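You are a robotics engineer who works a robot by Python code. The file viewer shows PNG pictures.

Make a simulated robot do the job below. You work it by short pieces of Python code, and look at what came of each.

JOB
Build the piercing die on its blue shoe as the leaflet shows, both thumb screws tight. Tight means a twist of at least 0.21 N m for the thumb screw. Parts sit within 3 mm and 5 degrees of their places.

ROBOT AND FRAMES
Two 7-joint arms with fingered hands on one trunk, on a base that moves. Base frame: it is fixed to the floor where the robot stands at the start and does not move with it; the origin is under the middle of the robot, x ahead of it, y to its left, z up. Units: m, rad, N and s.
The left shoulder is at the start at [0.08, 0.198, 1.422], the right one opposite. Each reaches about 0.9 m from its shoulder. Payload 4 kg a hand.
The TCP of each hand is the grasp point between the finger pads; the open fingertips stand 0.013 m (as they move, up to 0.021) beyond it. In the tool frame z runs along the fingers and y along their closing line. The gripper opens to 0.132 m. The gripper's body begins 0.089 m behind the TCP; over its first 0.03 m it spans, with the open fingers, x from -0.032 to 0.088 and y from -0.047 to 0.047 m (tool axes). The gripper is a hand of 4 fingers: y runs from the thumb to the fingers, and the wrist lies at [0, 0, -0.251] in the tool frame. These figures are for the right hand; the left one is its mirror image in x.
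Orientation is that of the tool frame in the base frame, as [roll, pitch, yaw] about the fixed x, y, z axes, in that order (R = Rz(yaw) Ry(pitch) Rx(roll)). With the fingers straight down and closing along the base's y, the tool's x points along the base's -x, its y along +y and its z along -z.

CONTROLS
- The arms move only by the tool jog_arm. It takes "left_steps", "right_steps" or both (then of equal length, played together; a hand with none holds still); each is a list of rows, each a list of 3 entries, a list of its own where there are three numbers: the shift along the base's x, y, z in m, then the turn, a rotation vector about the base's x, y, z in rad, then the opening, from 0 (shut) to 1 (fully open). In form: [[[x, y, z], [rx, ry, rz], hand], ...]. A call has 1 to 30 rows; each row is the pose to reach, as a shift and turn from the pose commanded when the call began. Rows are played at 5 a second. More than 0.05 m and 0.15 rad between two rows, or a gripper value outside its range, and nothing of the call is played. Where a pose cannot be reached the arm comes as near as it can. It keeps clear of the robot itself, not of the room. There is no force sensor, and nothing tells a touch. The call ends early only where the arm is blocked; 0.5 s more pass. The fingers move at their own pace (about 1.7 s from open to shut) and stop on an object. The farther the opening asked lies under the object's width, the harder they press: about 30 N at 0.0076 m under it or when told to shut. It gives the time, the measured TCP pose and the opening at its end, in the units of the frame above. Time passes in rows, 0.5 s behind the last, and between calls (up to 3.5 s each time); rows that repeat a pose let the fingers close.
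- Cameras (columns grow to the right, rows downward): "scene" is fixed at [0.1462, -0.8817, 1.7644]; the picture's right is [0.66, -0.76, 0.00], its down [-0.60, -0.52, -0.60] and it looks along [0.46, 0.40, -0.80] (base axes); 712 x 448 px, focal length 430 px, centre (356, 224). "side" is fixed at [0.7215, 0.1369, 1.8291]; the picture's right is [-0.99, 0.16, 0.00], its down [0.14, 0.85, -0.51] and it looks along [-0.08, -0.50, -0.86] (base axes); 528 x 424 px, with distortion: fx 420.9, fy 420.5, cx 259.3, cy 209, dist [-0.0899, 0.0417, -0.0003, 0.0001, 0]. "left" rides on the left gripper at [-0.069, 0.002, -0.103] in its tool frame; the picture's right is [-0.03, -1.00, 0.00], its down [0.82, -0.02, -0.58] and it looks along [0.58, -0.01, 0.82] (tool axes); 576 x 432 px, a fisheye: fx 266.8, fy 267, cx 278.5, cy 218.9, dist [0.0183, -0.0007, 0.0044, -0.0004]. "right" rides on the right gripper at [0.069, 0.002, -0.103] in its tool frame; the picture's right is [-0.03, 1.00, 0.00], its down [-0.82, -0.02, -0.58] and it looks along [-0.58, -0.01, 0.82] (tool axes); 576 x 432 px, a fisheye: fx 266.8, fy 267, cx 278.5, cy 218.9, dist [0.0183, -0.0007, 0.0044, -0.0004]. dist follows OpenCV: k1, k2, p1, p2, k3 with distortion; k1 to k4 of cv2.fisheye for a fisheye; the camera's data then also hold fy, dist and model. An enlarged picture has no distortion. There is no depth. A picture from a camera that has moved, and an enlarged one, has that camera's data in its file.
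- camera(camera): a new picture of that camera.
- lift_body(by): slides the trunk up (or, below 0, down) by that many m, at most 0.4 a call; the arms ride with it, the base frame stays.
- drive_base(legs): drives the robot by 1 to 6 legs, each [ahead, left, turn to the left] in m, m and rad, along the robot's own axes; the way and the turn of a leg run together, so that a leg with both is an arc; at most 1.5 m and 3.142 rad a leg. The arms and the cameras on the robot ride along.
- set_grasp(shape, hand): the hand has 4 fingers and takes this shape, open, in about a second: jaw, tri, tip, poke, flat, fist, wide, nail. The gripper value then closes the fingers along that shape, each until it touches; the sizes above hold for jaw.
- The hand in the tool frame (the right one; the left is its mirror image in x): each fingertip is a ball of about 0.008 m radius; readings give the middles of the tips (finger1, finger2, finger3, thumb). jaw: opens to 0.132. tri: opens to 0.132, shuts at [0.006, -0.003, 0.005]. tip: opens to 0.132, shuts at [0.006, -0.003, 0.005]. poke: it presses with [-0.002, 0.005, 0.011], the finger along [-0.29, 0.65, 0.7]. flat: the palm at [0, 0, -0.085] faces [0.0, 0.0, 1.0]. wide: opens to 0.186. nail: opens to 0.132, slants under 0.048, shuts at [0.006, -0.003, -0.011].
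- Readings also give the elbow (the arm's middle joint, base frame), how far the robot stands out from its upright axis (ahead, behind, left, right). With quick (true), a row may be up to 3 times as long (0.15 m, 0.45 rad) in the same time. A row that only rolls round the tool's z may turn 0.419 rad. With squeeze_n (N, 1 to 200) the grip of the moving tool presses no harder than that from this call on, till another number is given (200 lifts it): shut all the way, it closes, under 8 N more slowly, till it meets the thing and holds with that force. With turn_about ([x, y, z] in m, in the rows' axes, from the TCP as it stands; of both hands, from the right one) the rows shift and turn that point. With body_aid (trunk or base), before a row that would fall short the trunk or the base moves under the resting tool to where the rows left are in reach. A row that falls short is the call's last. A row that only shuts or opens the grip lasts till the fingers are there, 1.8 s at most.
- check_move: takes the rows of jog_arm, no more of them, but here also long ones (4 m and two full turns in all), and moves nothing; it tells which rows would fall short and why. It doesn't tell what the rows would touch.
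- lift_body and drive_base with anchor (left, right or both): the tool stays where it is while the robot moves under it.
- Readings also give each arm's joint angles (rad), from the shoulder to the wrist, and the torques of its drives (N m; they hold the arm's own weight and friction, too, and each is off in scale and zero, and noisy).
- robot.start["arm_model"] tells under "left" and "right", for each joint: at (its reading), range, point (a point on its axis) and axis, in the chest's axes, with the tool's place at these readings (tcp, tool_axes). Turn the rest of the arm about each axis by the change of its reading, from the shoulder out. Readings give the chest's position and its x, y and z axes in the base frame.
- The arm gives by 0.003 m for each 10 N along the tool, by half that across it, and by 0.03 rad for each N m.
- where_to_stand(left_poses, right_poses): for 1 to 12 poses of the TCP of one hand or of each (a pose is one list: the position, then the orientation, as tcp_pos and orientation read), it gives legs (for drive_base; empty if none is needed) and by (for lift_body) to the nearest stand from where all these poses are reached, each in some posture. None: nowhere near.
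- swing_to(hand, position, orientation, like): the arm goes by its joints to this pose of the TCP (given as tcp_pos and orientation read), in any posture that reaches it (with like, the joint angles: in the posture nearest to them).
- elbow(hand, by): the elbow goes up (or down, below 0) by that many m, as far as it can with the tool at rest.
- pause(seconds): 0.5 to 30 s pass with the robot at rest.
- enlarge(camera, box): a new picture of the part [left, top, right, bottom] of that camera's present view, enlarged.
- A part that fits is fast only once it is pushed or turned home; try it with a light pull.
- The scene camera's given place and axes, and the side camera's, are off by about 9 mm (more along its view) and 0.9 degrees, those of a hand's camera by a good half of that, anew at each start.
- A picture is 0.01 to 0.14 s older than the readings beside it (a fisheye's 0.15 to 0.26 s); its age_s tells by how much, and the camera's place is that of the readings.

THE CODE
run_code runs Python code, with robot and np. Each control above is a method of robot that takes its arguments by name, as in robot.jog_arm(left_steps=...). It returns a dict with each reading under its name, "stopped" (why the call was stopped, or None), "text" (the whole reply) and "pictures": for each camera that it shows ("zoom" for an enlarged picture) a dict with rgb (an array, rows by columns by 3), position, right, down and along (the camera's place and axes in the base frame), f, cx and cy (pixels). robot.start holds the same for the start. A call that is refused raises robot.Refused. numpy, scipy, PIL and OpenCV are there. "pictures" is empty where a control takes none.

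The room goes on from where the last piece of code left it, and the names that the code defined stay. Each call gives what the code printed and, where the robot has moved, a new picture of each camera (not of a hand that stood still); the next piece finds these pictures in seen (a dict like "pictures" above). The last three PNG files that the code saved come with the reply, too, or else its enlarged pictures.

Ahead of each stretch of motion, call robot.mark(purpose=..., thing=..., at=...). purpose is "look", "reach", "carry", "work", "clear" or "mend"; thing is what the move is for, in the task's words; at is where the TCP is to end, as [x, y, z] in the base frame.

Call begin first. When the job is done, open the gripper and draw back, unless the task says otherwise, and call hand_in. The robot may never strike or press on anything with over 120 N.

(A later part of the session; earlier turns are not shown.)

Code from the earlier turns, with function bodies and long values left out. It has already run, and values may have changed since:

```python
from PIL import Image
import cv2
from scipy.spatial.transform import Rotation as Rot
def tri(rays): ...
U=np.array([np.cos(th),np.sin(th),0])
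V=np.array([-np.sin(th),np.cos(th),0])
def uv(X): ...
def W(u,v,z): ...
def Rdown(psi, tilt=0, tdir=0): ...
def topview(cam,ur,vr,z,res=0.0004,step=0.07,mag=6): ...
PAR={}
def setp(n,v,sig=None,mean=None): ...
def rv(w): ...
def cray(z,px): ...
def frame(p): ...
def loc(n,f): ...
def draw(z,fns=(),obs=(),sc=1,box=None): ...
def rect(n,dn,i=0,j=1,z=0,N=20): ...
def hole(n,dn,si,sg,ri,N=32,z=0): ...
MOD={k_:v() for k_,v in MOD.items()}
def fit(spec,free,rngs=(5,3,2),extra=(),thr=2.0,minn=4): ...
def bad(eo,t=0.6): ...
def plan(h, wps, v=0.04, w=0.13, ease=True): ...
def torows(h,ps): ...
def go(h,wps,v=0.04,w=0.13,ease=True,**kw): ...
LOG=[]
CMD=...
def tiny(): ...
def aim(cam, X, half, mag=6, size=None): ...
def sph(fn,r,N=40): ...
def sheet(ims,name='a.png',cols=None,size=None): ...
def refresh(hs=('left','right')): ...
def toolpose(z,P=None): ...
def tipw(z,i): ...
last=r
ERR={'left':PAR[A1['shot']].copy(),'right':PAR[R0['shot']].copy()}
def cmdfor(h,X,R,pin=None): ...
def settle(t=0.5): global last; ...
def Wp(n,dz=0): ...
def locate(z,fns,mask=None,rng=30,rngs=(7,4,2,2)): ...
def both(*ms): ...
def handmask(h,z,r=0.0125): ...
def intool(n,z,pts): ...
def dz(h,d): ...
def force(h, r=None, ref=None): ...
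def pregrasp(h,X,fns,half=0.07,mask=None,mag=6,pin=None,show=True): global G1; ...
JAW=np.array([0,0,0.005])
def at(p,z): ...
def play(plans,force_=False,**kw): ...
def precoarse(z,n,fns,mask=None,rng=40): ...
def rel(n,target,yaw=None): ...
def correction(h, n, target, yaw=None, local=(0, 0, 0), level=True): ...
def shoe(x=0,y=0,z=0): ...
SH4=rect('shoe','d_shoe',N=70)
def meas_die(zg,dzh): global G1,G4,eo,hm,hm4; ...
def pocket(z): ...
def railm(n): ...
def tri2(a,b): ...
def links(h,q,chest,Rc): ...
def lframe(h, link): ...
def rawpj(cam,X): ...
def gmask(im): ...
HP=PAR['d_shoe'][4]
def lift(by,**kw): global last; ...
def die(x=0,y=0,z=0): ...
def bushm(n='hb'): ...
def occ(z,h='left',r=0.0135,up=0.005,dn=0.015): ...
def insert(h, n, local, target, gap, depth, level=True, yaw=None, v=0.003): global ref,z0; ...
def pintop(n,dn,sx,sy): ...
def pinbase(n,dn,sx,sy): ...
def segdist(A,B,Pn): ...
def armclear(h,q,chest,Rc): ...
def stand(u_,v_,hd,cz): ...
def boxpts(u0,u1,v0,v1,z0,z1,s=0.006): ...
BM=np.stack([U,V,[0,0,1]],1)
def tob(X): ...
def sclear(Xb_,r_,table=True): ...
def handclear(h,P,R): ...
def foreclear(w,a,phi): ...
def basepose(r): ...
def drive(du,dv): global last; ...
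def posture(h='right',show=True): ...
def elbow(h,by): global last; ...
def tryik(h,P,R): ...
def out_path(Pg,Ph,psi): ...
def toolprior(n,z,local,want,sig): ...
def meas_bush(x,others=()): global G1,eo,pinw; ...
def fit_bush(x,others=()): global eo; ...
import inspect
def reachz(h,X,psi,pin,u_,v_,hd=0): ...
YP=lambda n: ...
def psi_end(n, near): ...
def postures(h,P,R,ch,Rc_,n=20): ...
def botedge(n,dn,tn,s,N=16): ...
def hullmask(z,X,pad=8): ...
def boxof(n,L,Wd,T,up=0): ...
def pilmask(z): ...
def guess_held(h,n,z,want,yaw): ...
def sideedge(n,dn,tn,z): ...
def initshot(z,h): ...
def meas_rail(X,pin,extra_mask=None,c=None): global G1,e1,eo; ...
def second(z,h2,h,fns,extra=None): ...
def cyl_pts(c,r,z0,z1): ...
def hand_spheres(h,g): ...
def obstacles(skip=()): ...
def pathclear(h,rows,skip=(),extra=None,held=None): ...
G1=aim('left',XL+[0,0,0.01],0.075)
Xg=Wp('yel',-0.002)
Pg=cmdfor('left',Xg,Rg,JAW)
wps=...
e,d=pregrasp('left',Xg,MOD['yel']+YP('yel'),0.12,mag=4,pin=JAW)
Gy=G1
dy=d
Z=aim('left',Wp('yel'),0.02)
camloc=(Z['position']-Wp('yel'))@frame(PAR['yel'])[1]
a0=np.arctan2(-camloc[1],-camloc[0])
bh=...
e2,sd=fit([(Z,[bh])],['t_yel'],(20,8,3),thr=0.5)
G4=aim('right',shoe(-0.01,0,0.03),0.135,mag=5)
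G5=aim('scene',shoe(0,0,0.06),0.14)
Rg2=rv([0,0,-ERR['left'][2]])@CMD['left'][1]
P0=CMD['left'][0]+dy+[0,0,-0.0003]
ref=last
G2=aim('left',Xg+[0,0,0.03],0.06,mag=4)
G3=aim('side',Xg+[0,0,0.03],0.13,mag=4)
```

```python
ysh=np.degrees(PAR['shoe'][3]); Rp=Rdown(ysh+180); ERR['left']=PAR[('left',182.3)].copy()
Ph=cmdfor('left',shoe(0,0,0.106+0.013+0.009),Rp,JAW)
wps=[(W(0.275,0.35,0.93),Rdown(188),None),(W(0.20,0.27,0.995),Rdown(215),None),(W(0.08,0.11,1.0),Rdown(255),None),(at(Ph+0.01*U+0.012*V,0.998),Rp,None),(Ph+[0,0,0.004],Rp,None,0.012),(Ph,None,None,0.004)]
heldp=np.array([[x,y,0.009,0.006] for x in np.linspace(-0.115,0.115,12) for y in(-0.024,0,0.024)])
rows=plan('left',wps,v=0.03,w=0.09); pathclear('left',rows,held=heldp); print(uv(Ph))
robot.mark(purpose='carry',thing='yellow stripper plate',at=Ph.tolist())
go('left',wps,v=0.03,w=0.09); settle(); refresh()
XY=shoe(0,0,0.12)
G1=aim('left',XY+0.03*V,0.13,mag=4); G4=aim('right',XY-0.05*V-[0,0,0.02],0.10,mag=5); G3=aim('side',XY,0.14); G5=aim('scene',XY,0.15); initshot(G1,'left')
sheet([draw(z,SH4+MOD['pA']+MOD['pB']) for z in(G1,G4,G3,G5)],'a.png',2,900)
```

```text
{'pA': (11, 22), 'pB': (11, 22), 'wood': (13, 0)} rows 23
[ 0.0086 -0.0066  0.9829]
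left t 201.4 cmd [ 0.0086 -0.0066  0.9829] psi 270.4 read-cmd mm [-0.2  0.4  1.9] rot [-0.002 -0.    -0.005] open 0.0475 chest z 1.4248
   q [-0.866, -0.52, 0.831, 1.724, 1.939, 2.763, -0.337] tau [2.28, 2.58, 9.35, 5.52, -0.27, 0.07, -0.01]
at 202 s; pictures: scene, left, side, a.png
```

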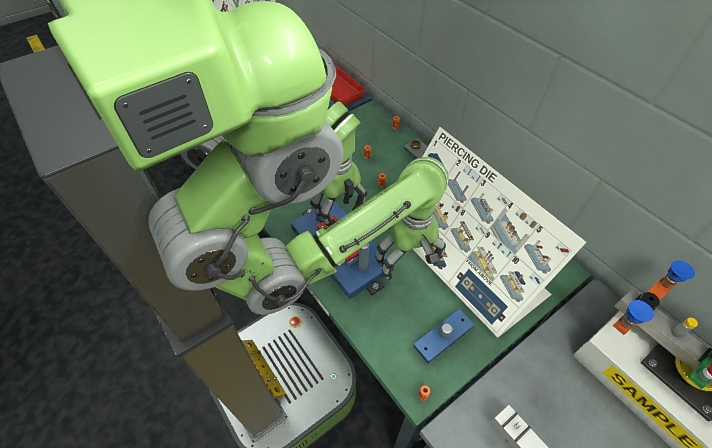

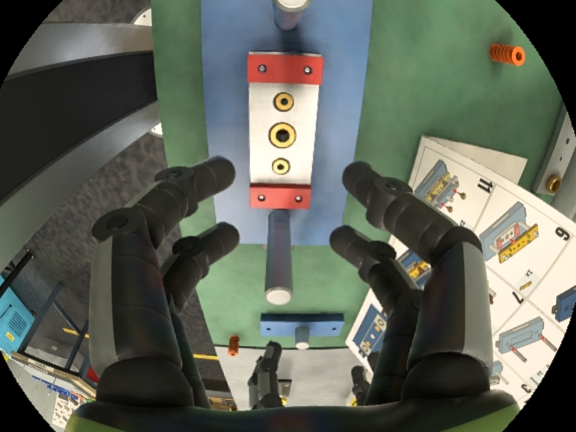

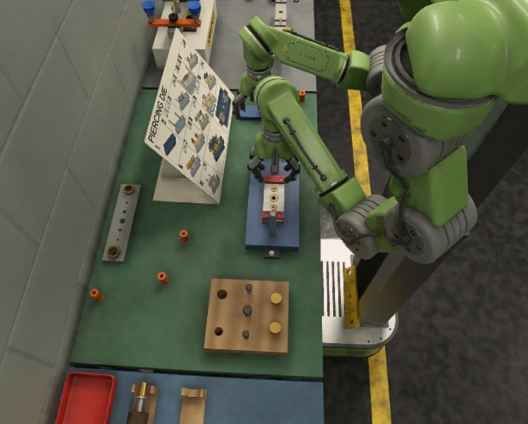

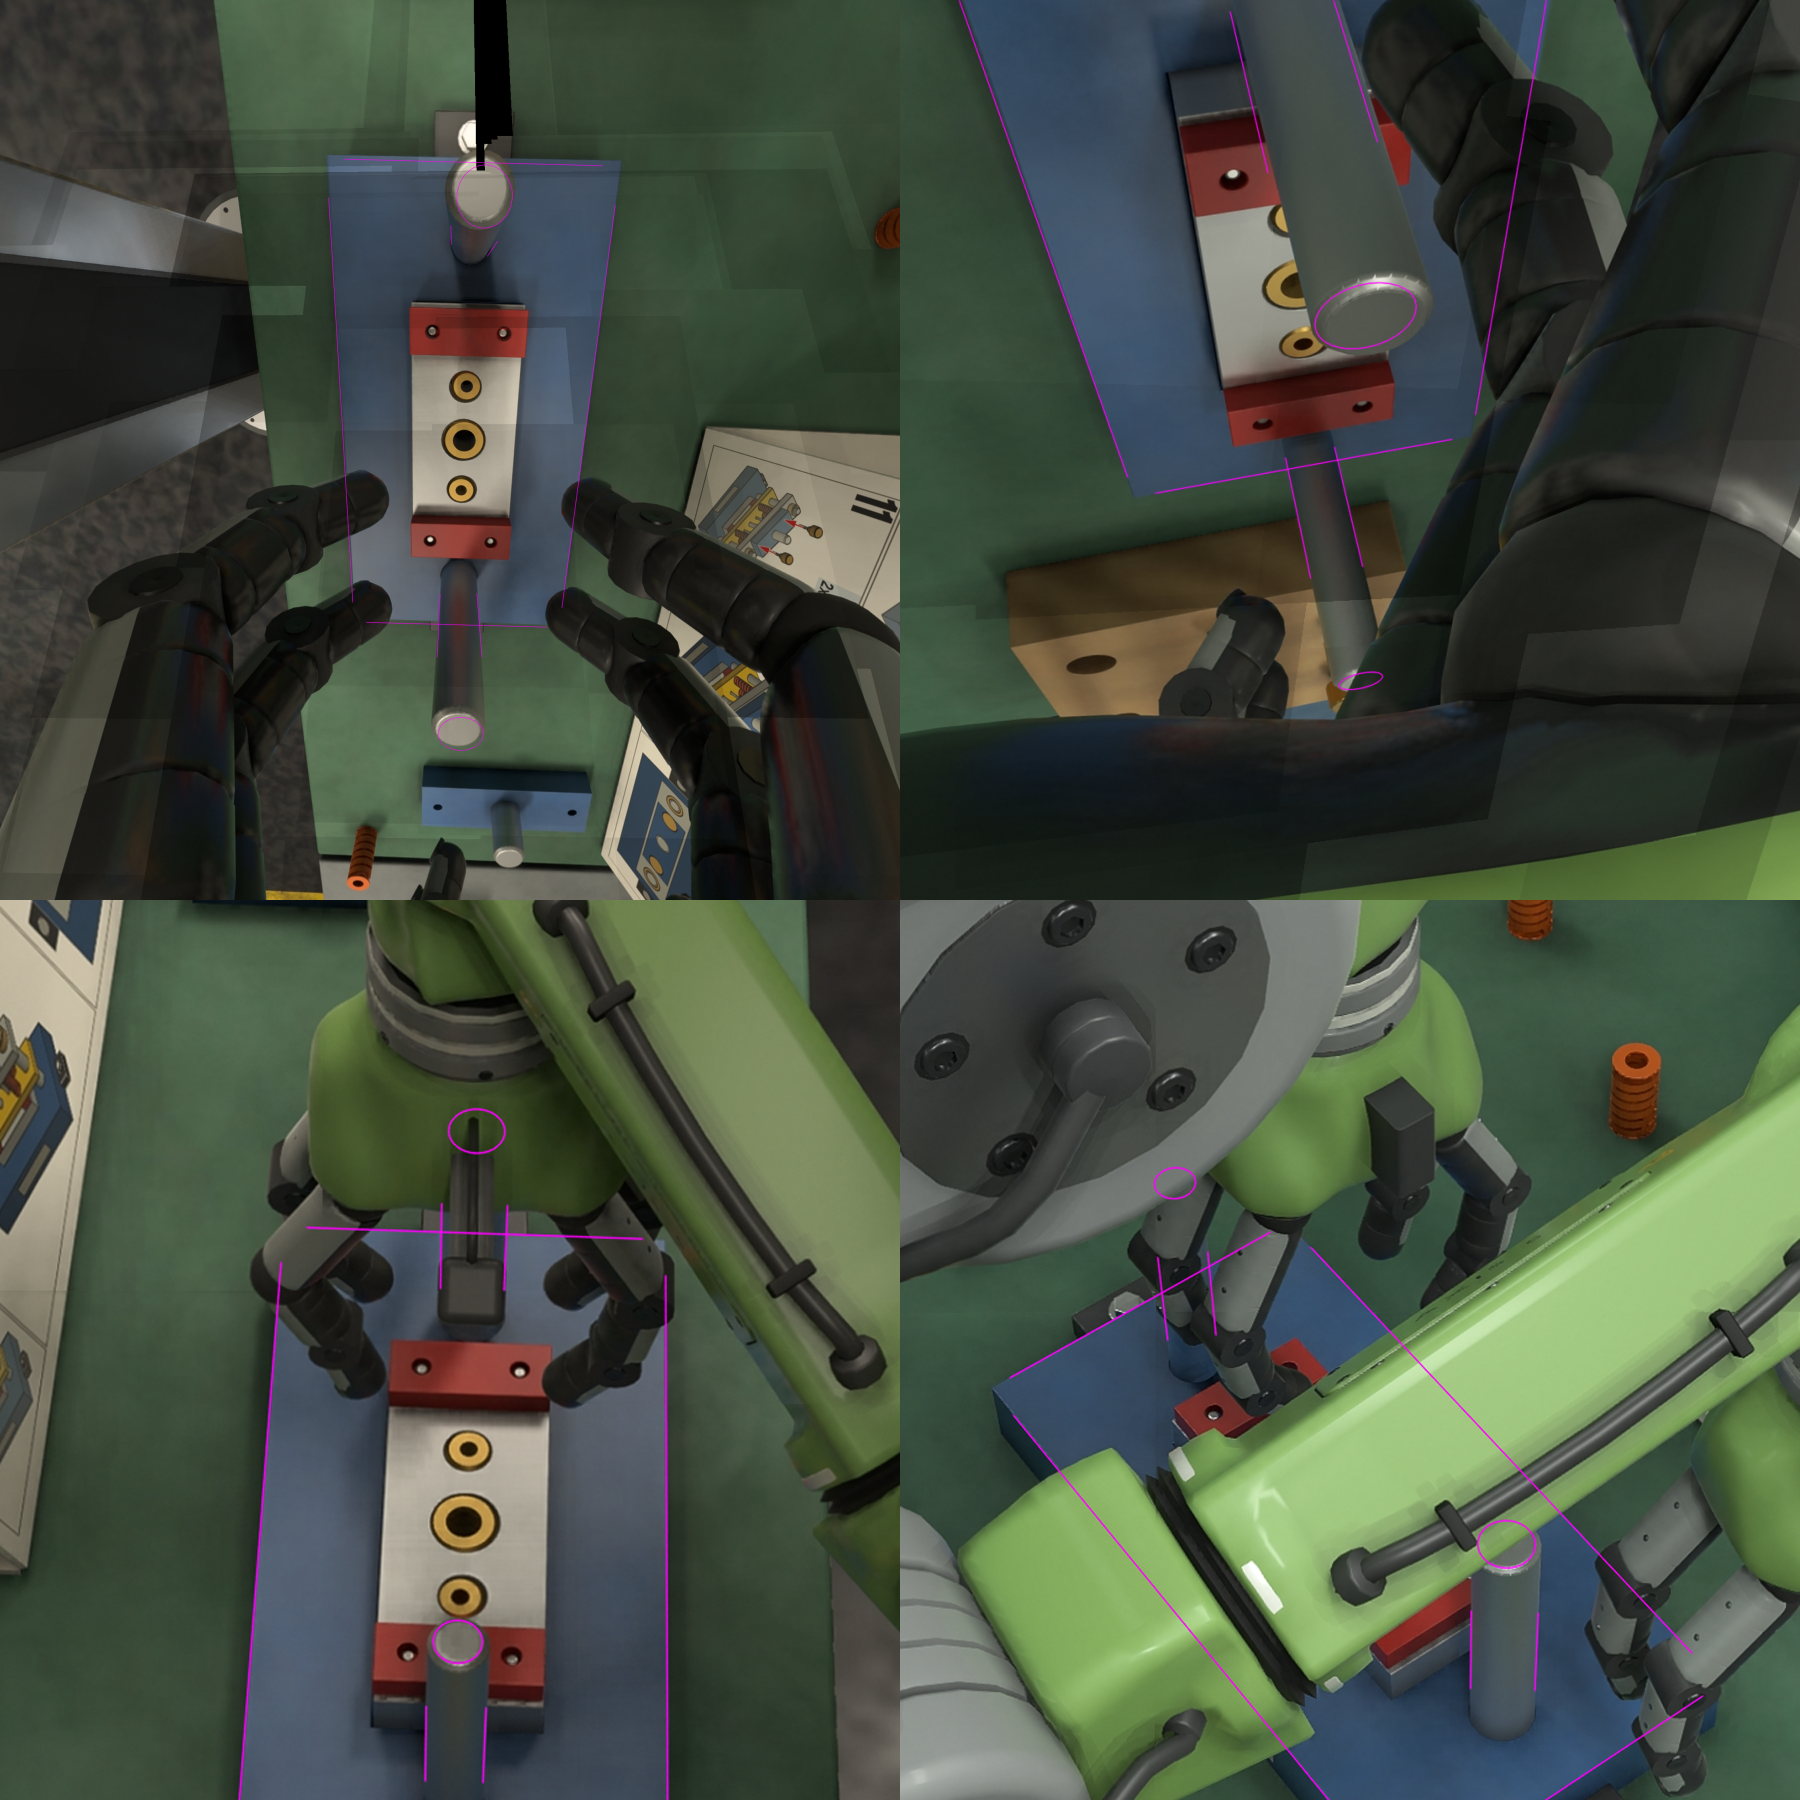

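```python
z1=robot.enlarge(camera='scene',box=[210,315,330,425])['pictures']['zoom']
z2=robot.enlarge(camera='side',box=[305,245,400,340])['pictures']['zoom']
z3=robot.enlarge(camera='scene',box=[235,330,305,405])['pictures']['zoom']
z4=robot.enlarge(camera='side',box=[320,262,385,332])['pictures']['zoom']
sheet([z1,z2,z3,z4],'a.png',2,900); print(last['text'])
```

```text
time: 201.9
left_tcp_pos: [0.599, -0.4482, 0.983]
left_orientation: [3.141, -0.002, -1.783]
left_opening: 0.0475
left_shape: tri
left_fingertips: [[-0.0181, 0.0311, 0.004], [0.0182, 0.0323, 0.0046], [0.0185, -0.0307, 0.0066], [-0.019, -0.0327, 0.0051]]
left_joint angles: [-0.862, -0.52, 0.829, 1.726, 1.941, 2.761, -0.337]
left_joint torques: [2.44, 2.63, 9.27, 5.74, -0.21, 0.05, -0.02]
left_elbow: [0.4602, -0.1895, 1.1288]
right_tcp_pos: [0.6007, -0.6521, 0.9725]
right_orientation: [-3.141, 0.0, -2.055]
right_opening: 0.0967
right_shape: jaw
right_fingertips: [[0.0185, 0.057, 0.0049], [-0.0179, 0.0569, 0.006], [-0.0174, -0.0567, 0.0046], [0.0188, -0.0577, 0.007]]
right_joint angles: [0.106, -0.922, 1.124, 1.674, 2.234, 2.396, -0.742]
right_joint torques: [-1.18, 2.75, 10.91, 4.61, 0.05, 0.23, 0.16]
right_elbow: [0.3166, -0.5589, 1.1694]
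trunk travel left (down, up): [-0.835, 0.005]
robot x, y, heading: [0.3413, -0.3675, -0.211]
stands out: [0.395, 0.275, 0.345, 0.316]
chest position: [0.3407, -0.369, 1.4248]
chest axes: [[0.9774, -0.2116, -0.0006], [0.2116, 0.9774, 0.0004], [0.0005, -0.0005, 1.0]]
at 202 s; pictures: a.png
```

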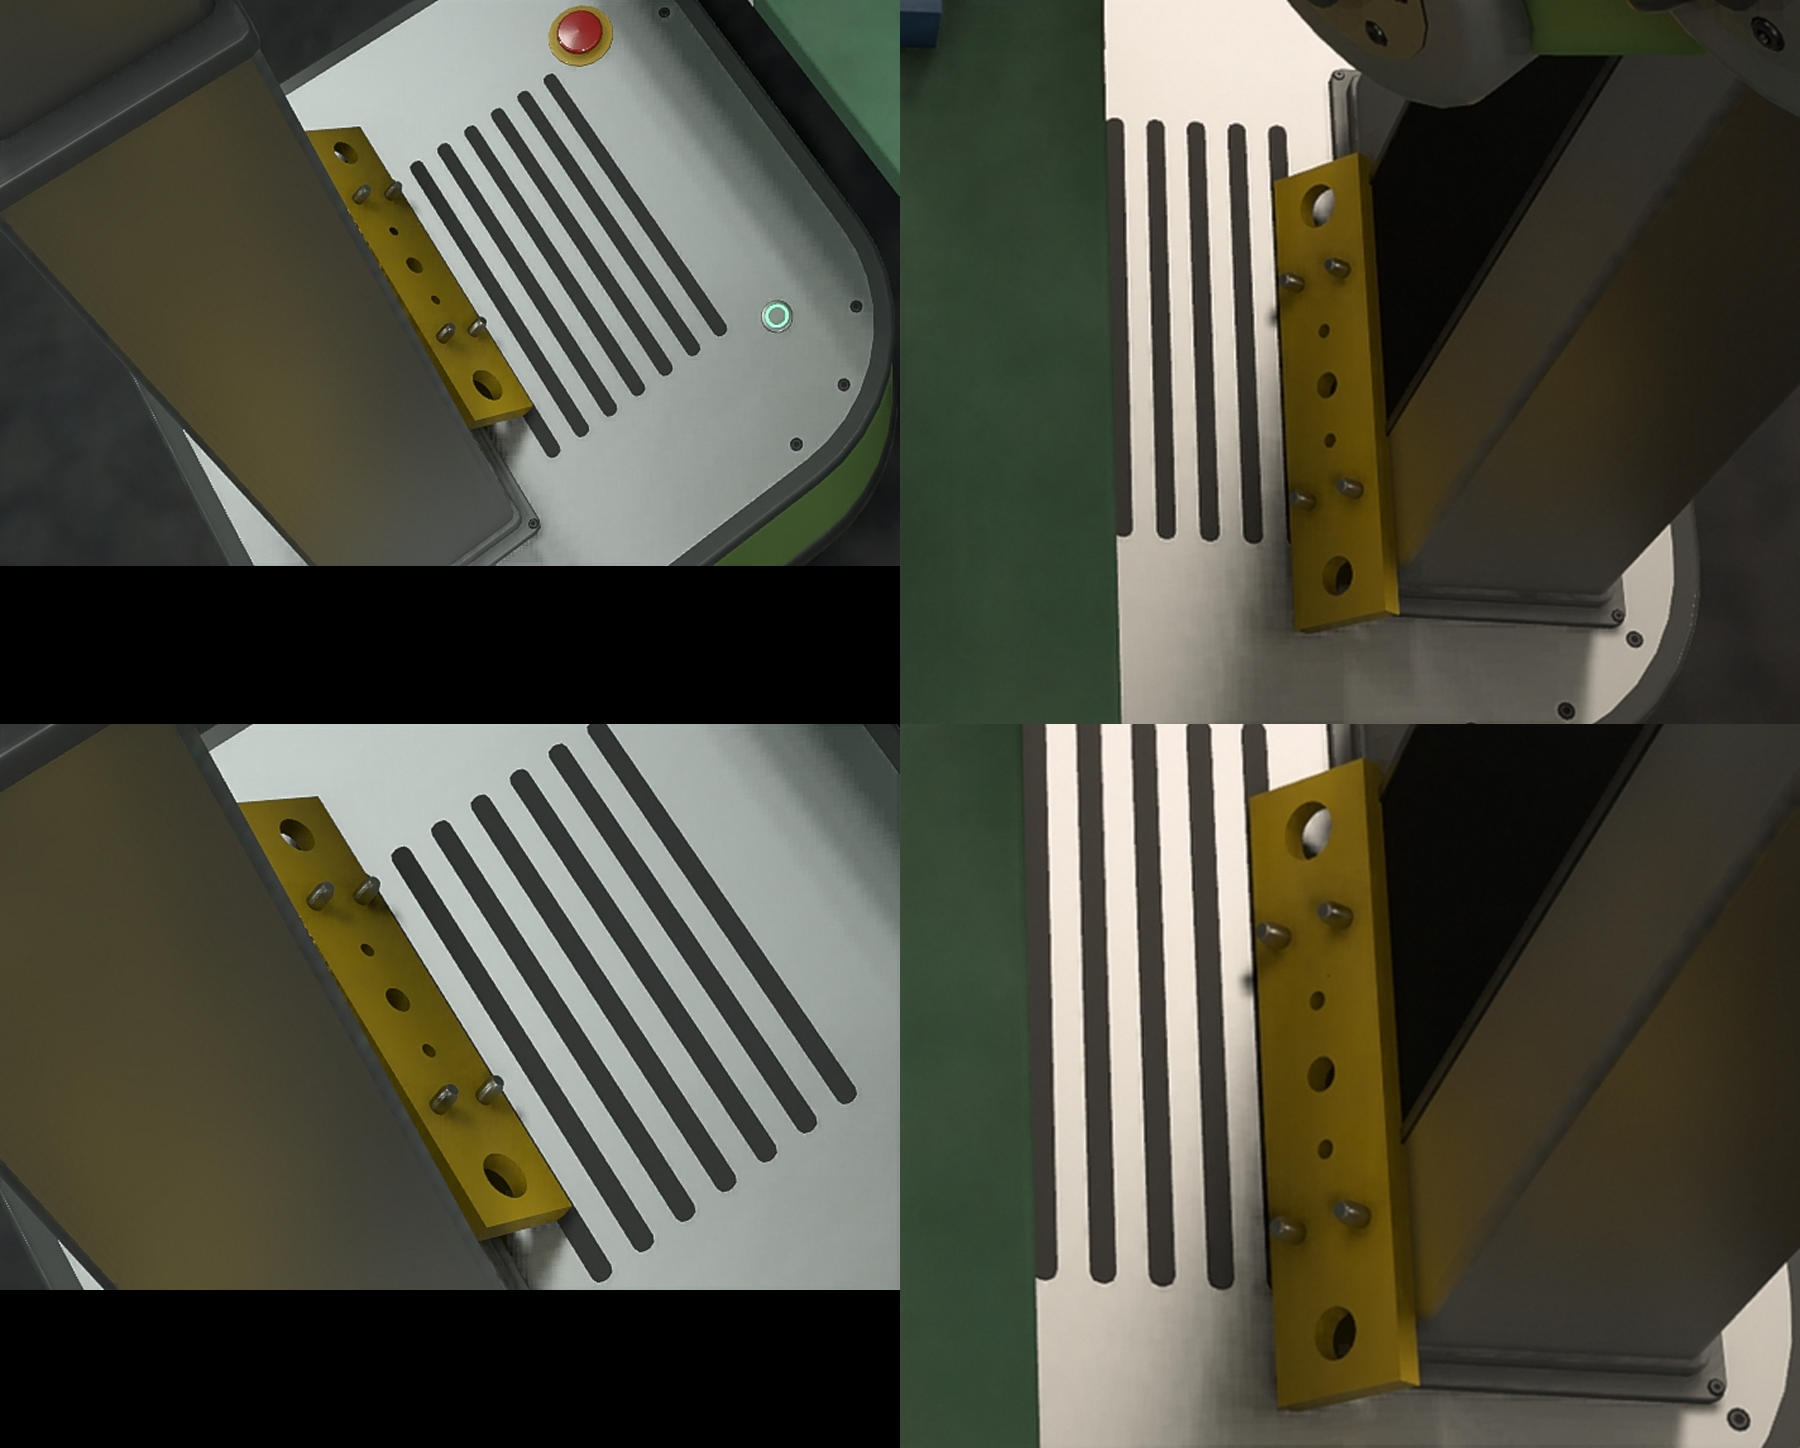

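```python
def zray(z,px,cam):
    zz=dict(z); zz['cam']=cam; return cray(zz,np.array(px,float))
print(z3['rgb'].shape,z4['rgb'].shape,z3.keys())
s3=z3['rgb'].shape[1]/900; s4=z4['rgb'].shape[1]/900
pairs={'big':((505,1175-724),(1308-900,830-724)),'small':((296,834-724),(1335-900,1333-724)),'mid':((398,999-724),(1321-900,1073-724)),
 'cornerBigLow':((571,1209-724),(1250-900,798-724)),'cornerBigUp':((487,1227-724),(1364-900,759-724)),'cornerSmLow':((318,797-724),(1278-900,1408-724))}
b0,h0=basepose(last); BB=uv(b0)*[1,1,0]; PX={}
for k,(a,b) in pairs.items():
    X,err=tri([zray(z3,np.array(a)*s3,'scene'),zray(z4,np.array(b)*s4,'side')])[:2]; PX[k]=X; print(k,uv(X)-BB,np.round(np.array(err)*1000,1))
T1=topview('side',(-0.14,0.48),(0.0,0.44),0.86,res=0.0007,step=0.1,mag=4)
fs=sum([MOD[n] for n in ['pun0','pun1','pun2','scr1','scr2','wood','spr1','spr2','spr3','gry']],[])
sheet([draw(T1,fs+SH4)],'a.png',1,900)
```

```text
(448, 712, 3) (425, 528, 3) dict_keys(['position', 'right', 'down', 'along', 'f', 'cx', 'cy', 'age_s', 'rgb'])
big [-0.0406 -0.0585  0.2796] [0.3 0.3]
small [-0.0408  0.1378  0.2798] [0.6 0.6]
mid [-0.0405  0.0394  0.2799] [0.3 0.3]
cornerBigLow [-0.0232 -0.0809  0.2549] [0.5 0.5]
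cornerBigUp [-0.059  -0.0802  0.3013] [0.1 0.1]
cornerSmLow [-0.0229  0.1596  0.2553] [0.3 0.3]
at 202 s; pictures: a.png
```

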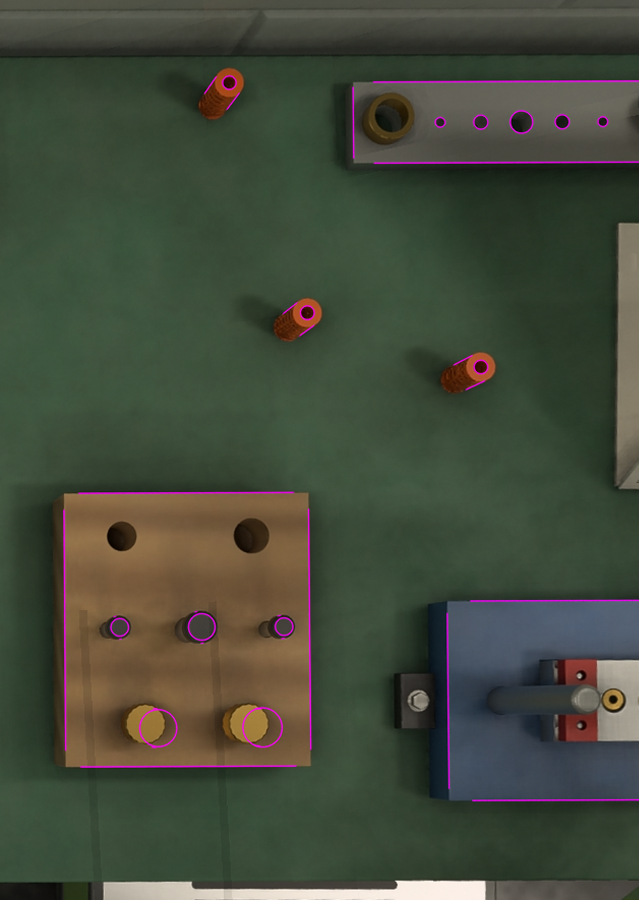

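```python
def yelm(n): 
    d='d_yel'
    return rect(n,d)+[hole(n,d,2,1,3),hole(n,d,2,-1,4),hole(n,d,5,0,6),hole(n,d,5,1,7),hole(n,d,5,-1,7)]
if G2['shot'] not in PAR: PAR[G2['shot']]=PAR[Gy['shot']].copy()
guess_held('left','hy',G2,np.array([0,0,0.005]),PAR['yel'][3])
fy=yelm('hy')+YP('hy'); fy=[fy[0],fy[2]]+fy[6:]
mk=lambda q,X:np.array([np.min(np.linalg.norm(intool_pts(G2,x)[:2]-np.array([[a,b] for a in(.018,-.018) for b in(.029,-.029)]),axis=1))>0.011 for x in X])
def intool_pts(z,X):
    p,R=toolpose(z); return (X-p)@R
precoarse(G2,'hy',fy,mk); e2,sd=fit([(G2,fy,mk)],['hy'],(10,6,3,2))
print(intool('hy',G2,[[0,0,0],[0.018,0.029,0],[0.018,-0.029,0],[-0.018,0.029,0],[-0.018,-0.029,0]]),bad(e2))
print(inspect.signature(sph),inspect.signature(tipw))
zA=robot.enlarge(camera='scene',box=[170,290,390,448])['pictures']['zoom']; zB=robot.enlarge(camera='side',box=[300,225,430,365])['pictures']['zoom']
sheet([draw(G2,fy,e2),zA,zB],'a.png',3,660); print(zA['rgb'].shape,zB['rgb'].shape)
```

```text
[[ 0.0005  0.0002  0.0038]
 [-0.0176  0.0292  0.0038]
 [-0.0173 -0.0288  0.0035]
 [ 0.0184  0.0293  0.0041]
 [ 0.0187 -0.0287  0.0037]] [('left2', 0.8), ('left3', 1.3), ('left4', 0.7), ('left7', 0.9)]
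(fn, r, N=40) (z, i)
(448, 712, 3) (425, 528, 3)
at 202 s; pictures: a.png
```

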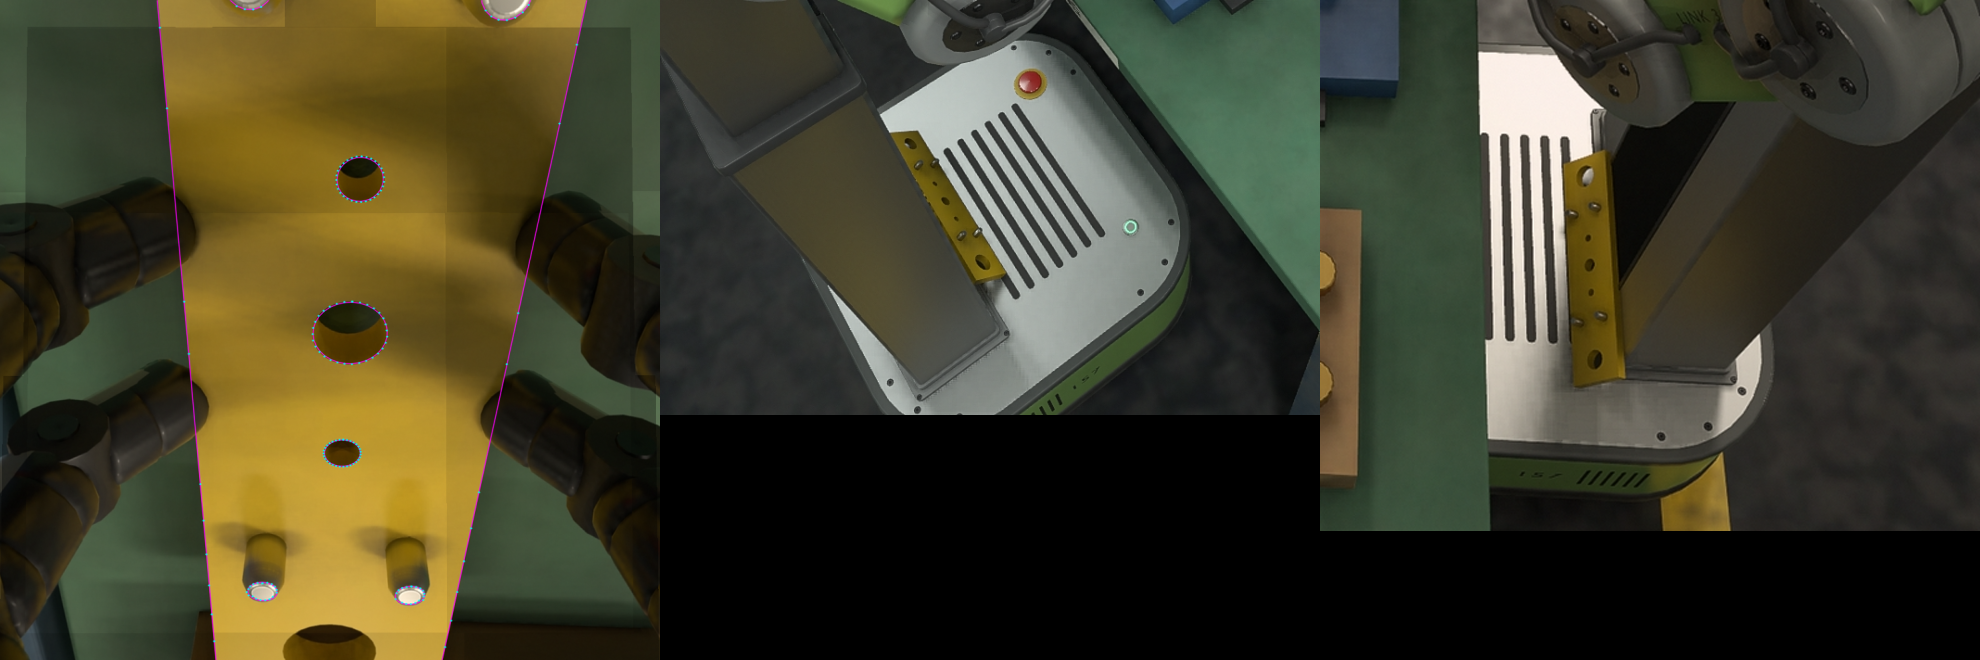

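```python
def onplane(z,cam,px,zz):
    o,d=zray(z,px,cam); return uv(o+d*(zz-o[2])/d[2])-BB
sa=712/660; sb=0.8
for n,p,zz in [('col FR',(338,328),0.262),('col RR',(262,385),0.262),('flange FR',(347,335),0.254),('flange RR',(260,398),0.254),('estop',(370,82),0.262),('power',(470,227),0.25),('front edge',(470,135),0.25),('right edge',(450,330),0.25),('front rim',(480,128),0.25)]:
    print(n,onplane(zA,'scene',np.array(p)*sa,zz))
for n,p,zz in [('col FL',(305,357),0.262),('col RL',(408,368),0.262),('flange RL',(414,380),0.254),('flange FR',(278,112),0.254),('left edge',(260,447),0.25),('left rim',(260,462),0.25)]:
    print(n,onplane(zB,'side',np.array(p)*sb,zz))
def RB(x,y,z): return W(BB[0]+x,BB[1]+y,z)
def Rzy(zd,yd):
    z=BM@np.array(zd,float); z/=np.linalg.norm(z); y=BM@np.array(yd,float); y-=z*(z@y); y/=np.linalg.norm(y); return np.stack([np.cross(y,z),y,z],1)
def pose6(P,R): return list(map(float,P))+list(map(float,Rot.from_matrix(R).as_euler('xyz')))
def wts(h,P,R):
    r=robot.where_to_stand(**{h+'_poses':[pose6(P,R)]}); return {k:v for k,v in r.items() if k in('legs','by')} or r['text'][:300]
def cm(h,P,R):
    t=robot.check_move(**{h+'_steps':torows(h,[(P,R,CMD[h][2])])})['text']; return '\n'.join(l for l in t.split('\n') if 'fingertips at' not in l)
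print(cm('left',RB(0.12,0.04,0.262),Rdown(270)))
print(cm('left',RB(0.12,0.04,0.30),Rdown(270)))
print(cm('left',RB(-0.03,0.17,0.29),Rzy([0,-1,-0.3],[0.79,0,0.61])))
print(wts('left',RB(0.12,0.04,0.262),Rdown(270))); tiny()
```

```text
col FR [-0.0656 -0.1341  0.262 ]
col RR [-0.1738 -0.1356  0.262 ]
flange FR [-0.0606 -0.1458  0.254 ]
flange RR [-0.1832 -0.1448  0.254 ]
estop [0.1408 0.1251 0.262 ]
power [ 0.1412 -0.1259  0.25  ]
front edge [ 0.2137 -0.0208  0.25  ]
right edge [ 0.0475 -0.217   0.25  ]
front rim [ 0.2308 -0.0207  0.25  ]
col FL [-0.0749  0.1288  0.262 ]
col RL [-0.1777  0.1343  0.262 ]
flange RL [-0.1847  0.1439  0.254 ]
flange FR [-0.064  -0.1451  0.254 ]
left edge [-0.0273  0.2177  0.25  ]
left rim [-0.0266  0.2322  0.25  ]
left hand would fall short: row 1 (row 1: joint 5 at its end (1 is at the shoulder); short by 0.36 m and 0.0 rad; no clear posture reaches the last pose from here; with body_aid the robot looks for a place from which the rows are in reach)
left hand would fall short: row 1 (row 1: joint 5 at its end (1 is at the shoulder); short by 0.323 m and 0.0 rad; the last pose is in reach with the trunk moved by -0.3 m; with body_aid the robot looks for a place from which the rows are in reach)
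left hand would fall short: row 1 (row 1: joint 5 at its end (1 is at the shoulder); short by 0.568 m and 1.92 rad; no clear posture reaches the last pose from here; with body_aid the robot looks for a place from which the rows are in reach)
{'legs': [[-0.15, -0.15, 0.0]], 'by': -0.5}
at 202 s; pictures: scene, side, t.png
```

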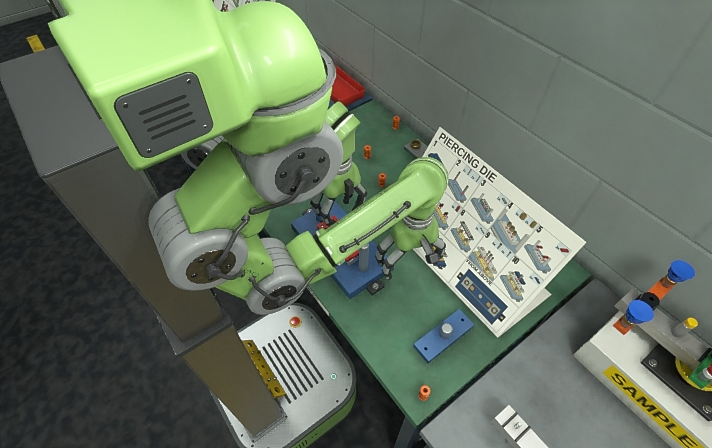

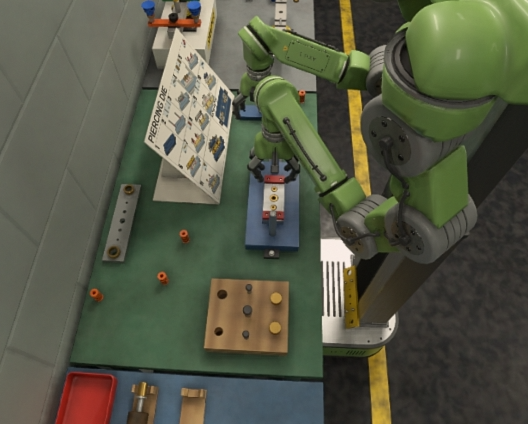

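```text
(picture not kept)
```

```python
import time,re
def okp(h,P,R,g=None):
    t=robot.check_move(**{h+'_steps':torows(h,[(P,R,CMD[h][2] if g is None else g)])})['text']
    if 'no clear posture' in t: return None
    m=re.search(r'trunk moved by (-?[\d.]+)',t); return float(m.group(1)) if m else t[:200]
t0=time.time()
for z in(0.265,0.27,0.275,0.28,0.285,0.29): print(z,okp('left',RB(0.12,0.04,z),Rdown(270)),okp('left',RB(0.05,0.17,z),Rdown(270)),round(time.time()-t0,1))
for x in(0.04,0.02,0.0,-0.01,-0.02,-0.03): print('x',x,okp('left',RB(x,0.08,0.31),Rdown(180)),okp('left',RB(x,0.08,0.31),Rzy([-0.5,0,-1],[0,1,0])),okp('left',RB(x,0.08,0.31),Rzy([-0.5,0,-1],[0,-1,0])))
tiny()
```

```text
0.265 None None 2.6
0.27 -0.35 None 4.2
0.275 -0.35 None 5.9
0.28 -0.35 -0.25 7.0
0.285 -0.35 -0.25 8.1
0.29 -0.35 -0.25 9.2
x 0.04 -0.3 -0.35 -0.35
x 0.02 -0.3 -0.35 -0.35
x 0.0 -0.25 -0.35 -0.35
x -0.01 -0.25 -0.35 -0.35
x -0.02 None -0.35 -0.35
x -0.03 None -0.35 -0.35
at 202 s; pictures: scene, side, t.png
```

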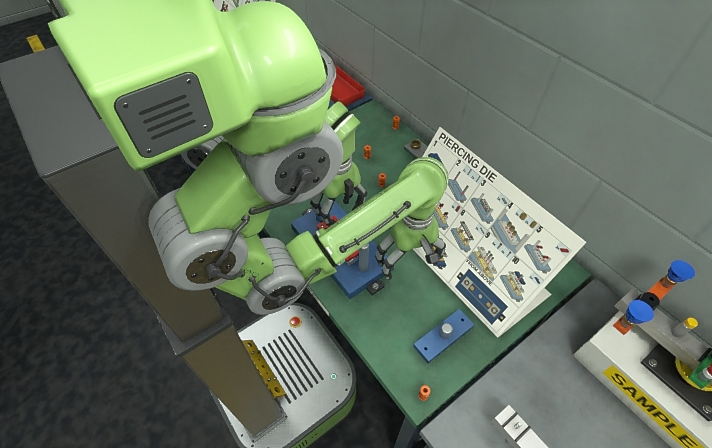

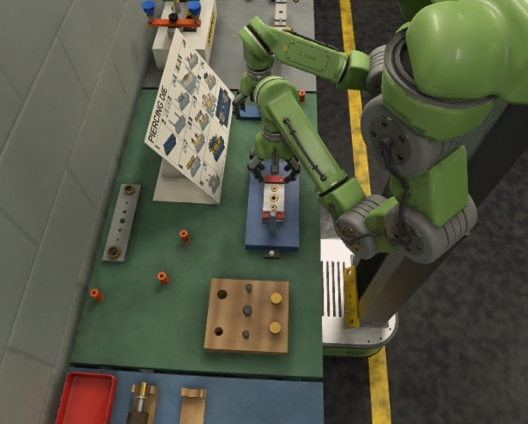

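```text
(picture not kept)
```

```python
import os,glob
print(os.getcwd()); fs_=sorted(glob.glob('*'),key=os.path.getmtime); print(len(fs_)); print([f for f in fs_ if 'zoom' not in f][:400])
for t,c,r in LOG:
    if 50<t<95: print(t,r['right_opening'],np.round(uv(c['right'][0]),4),np.round(np.array(r['right_fingertips'])[:,1]*1000,1))
```

```text
/workdir/runs/start0
16
['now.json', 'printed.txt', 'leaf.png', 'leafM.png', 'leafR.png', 'S1.png', 'D1.png', 'c.png', 'fit.py', 'fit2.py', 'mv.py', 'fit3.py', 'b.png', 'a.png', 't.png', 'pics']
51.2 0.0493 [-0.018  -0.2707  0.8403] [ 32.7  32.1 -32.1 -31.8]
53.6 0.0493 [0.0064 0.0055 0.8756] [ 32.7  32.1 -32.1 -31.8]
54.7 0.0493 [0.0064 0.0055 0.99  ] [ 32.7  32.1 -32.1 -31.8]
55.8 0.0493 [ 0.026  -0.2397  0.9553] [ 32.7  32.1 -32.1 -31.8]
59.3 0.0492 [0.0064 0.0055 0.8786] [ 32.7  32.1 -32.1 -31.8]
61.4 0.0493 [0.0082 0.0077 0.8625] [ 32.7  32.1 -32.1 -31.3]
63.3 0.0493 [0.0079 0.0077 0.8715] [ 32.7  32.1 -32.1 -32.1]
65.2 0.0494 [0.0079 0.0091 0.862 ] [ 32.7  32.1 -32.1 -31.9]
67.2 0.0494 [0.0064 0.007  0.865 ] [ 32.7  32.1 -32.1 -32.3]
69.1 0.0494 [0.0051 0.0055 0.8655] [ 32.7  32.1 -32.1 -32.1]
70.6 0.0494 [0.0064 0.0063 0.859 ] [ 32.7  32.1 -32.1 -32.1]
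73.0 0.0692 [0.0064 0.0063 0.864 ] [ 41.1  43.7 -45.5 -42.1]
76.2 0.0675 [ 0.09 -0.29  1.  ] [ 41.1  42.4 -41.8 -42.1]
78.0 0.0675 [ 0.09 -0.29  0.95] [ 41.1  42.4 -41.8 -42.1]
79.1 0.0675 [ 0.09 -0.29  0.95] [ 41.1  42.4 -41.8 -42.1]
80.5 0.0675 [ 0.09 -0.29  0.95] [ 41.1  42.4 -41.8 -42.1]
81.9 0.0675 [ 0.09 -0.29  0.95] [ 41.1  42.4 -41.8 -42.1]
85.8 0.0675 [ 0.09 -0.29  0.95] [ 41.1  42.4 -41.8 -42.1]
88.0 0.0675 [ 0.09 -0.29  0.95] [ 41.1  42.4 -41.8 -42.1]
90.2 0.0675 [ 0.09 -0.29  0.95] [ 41.1  42.4 -41.8 -42.1]
92.0 0.0675 [ 0.09  -0.29   1.008] [ 41.1  42.4 -41.8 -42.1]
at 202 s; pictures: none, as the robot has not moved
```

```python
fs_=sorted(glob.glob('pics/*')); nz=[os.path.basename(f) for f in fs_ if 'zoom' not in f]; print(len(fs_),len(nz)); print([f for f in nz if 'right' in f])
im=Image.open([f for f in fs_ if 'right' in f][5]); print(im.info)
```

```text
5222 732
['000_right.json', '000_right.png', '001_right.json', '001_right.png', '1014_right.json', '1014_right.png', '1021_right.json', '1021_right.png', '1027_right.json', '1027_right.png', '103_right.json', '103_right.png', '1092_right.json', '1092_right.png', '1100_right.json', '1100_right.png', '1165_right.json', '1165_right.png', '1173_right.json', '1173_right.png', '1238_right.json', '1238_right.png', '1246_right.json', '1246_right.png', '1311_right.json', '1311_right.png', '1318_right.json', '1318_right.png', '1323_right.json', '1323_right.png', '1423_right.json', '1423_right.png', '1465_right.json', '1465_right.png', '1474_right.json', '1474_right.png', '1479_right.json', '1479_right.png', '1501_right.json', '1501_right.png', '1547_right.json', '1547_right.png', '1557_right.json', '1557_right.png', '1600_right.json', '1600_right.png', '1604_right.json', '1604_right.png', '1607_right.json', '1607_right.png',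 '1671_right.json', '1671_right.png', '1674_right.json', '1674_right.png', '1678_right.json', '1678_right.png', '1682_right.json', '1682_right.png', '1708_right.json', '1708_right.png', '1712_right.json', '1712_right.png', '1749_right.json', '1749_right.png', '1756_right.json', '1756_right.png', '1761_right.json', '1761_right.png', '1804_right.json', '1804_right.png', '1808_right.json', '1808_right.png', '1813_right.json', '1813_right.png', '1816_right.json', '1816_right.png', '1823_right.json', '1823_right.png', '1829_right.json', '1829_right.png', '1855_right.json', '1855_right.png', '1857_right.json', '1857_right.png', '1863_right.json', '1863_right.png', '1889_right.json', '1889_right.png', '1896_right.json', '1896_right.png', '1938_right.json', '1938_right.png', '1942_right.json', '1942_right.png', '1960_right.json', '1960_right.png', '1963_right.json', '1963_right.png', '1974_right.json', '1974_right.png', '1975_right.json', '1975_right.png', '1980_right.json', '1980_right.png', '1982_right.json', '1982_right.png', '2034_right.json', '2034_right.png', '2037_right.json', '2037_right.png', '2059_right.json', '2059_right.png', '205_right.json', '205_right.png', '2078_right.json', '2078_right.png', '2083_right.json', '2083_right.png', '208_right.json', '208_right.png', '2105_right.json', '2105_right.png', '210_right.json', '210_right.png', '2181_right.json', '2181_right.png', '2199_right.json', '2199_right.png', '2222_right.json', '2222_right.png', '2244_right.json', '2244_right.png', '2249_right.json', '2249_right.png', '2280_right.json', '2280_right.png', '2318_right.json', '2318_right.png', '2321_right.json', '2321_right.png', '2329_right.json', '2329_right.png', '2370_right.json', '2370_right.png', '2372_right.json', '2372_right.png', '2424_right.json', '2424_right.png',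 '2429_right.json', '2429_right.png', '2535_right.json', '2535_right.png', '2581_right.json', '2581_right.png', '2612_right.json', '2612_right.png', '275_right.json', '275_right.png', '277_right.json', '277_right.png', '315_right.json', '315_right.png', '337_right.json', '337_right.png', '341_right.json', '341_right.png', '363_right.json', '363_right.png', '426_right.json', '426_right.png', '456_right.json', '456_right.png', '486_right.json', '486_right.png', '516_right.json', '516_right.png', '519_right.json', '519_right.png', '522_right.json', '522_right.png', '564_right.json', '564_right.png', '591_right.json', '591_right.png', '594_right.json', '594_right.png', '601_right.json', '601_right.png', '606_right.json', '606_right.png', '708_right.json', '708_right.png', '745_right.json', '745_right.png', '748_right.json', '748_right.png', '752_right.json', '752_right.png', '802_right.json', '802_right.png', '804_right.json', '804_right.png', '807_right.json', '807_right.png', '810_right.json', '810_right.png', '814_right.json', '814_right.png', '864_right.json', '864_right.png', '876_right.json', '876_right.png', '941_right.json', '941_right.png', '949_right.json', '949_right.png']
{}
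at 202 s; pictures: none, as the robot has not moved
```

```python
ids=[748,752,802,804,807,810,814,864,876,941,949,1014,1021,1027,1092,1100,1165,1173,1238,1246,1311]
ims=[]
for i in ids:
    im=np.array(Image.open('pics/%03d_right.png'%i).convert('RGB'))[20:340,130:450].copy(); cv2.putText(im,str(i),(5,25),0,0.8,(255,0,255),2); ims.append(im)
sheet(ims,'a.png',6,320)
```

```text
at 202 s; pictures: a.png
```

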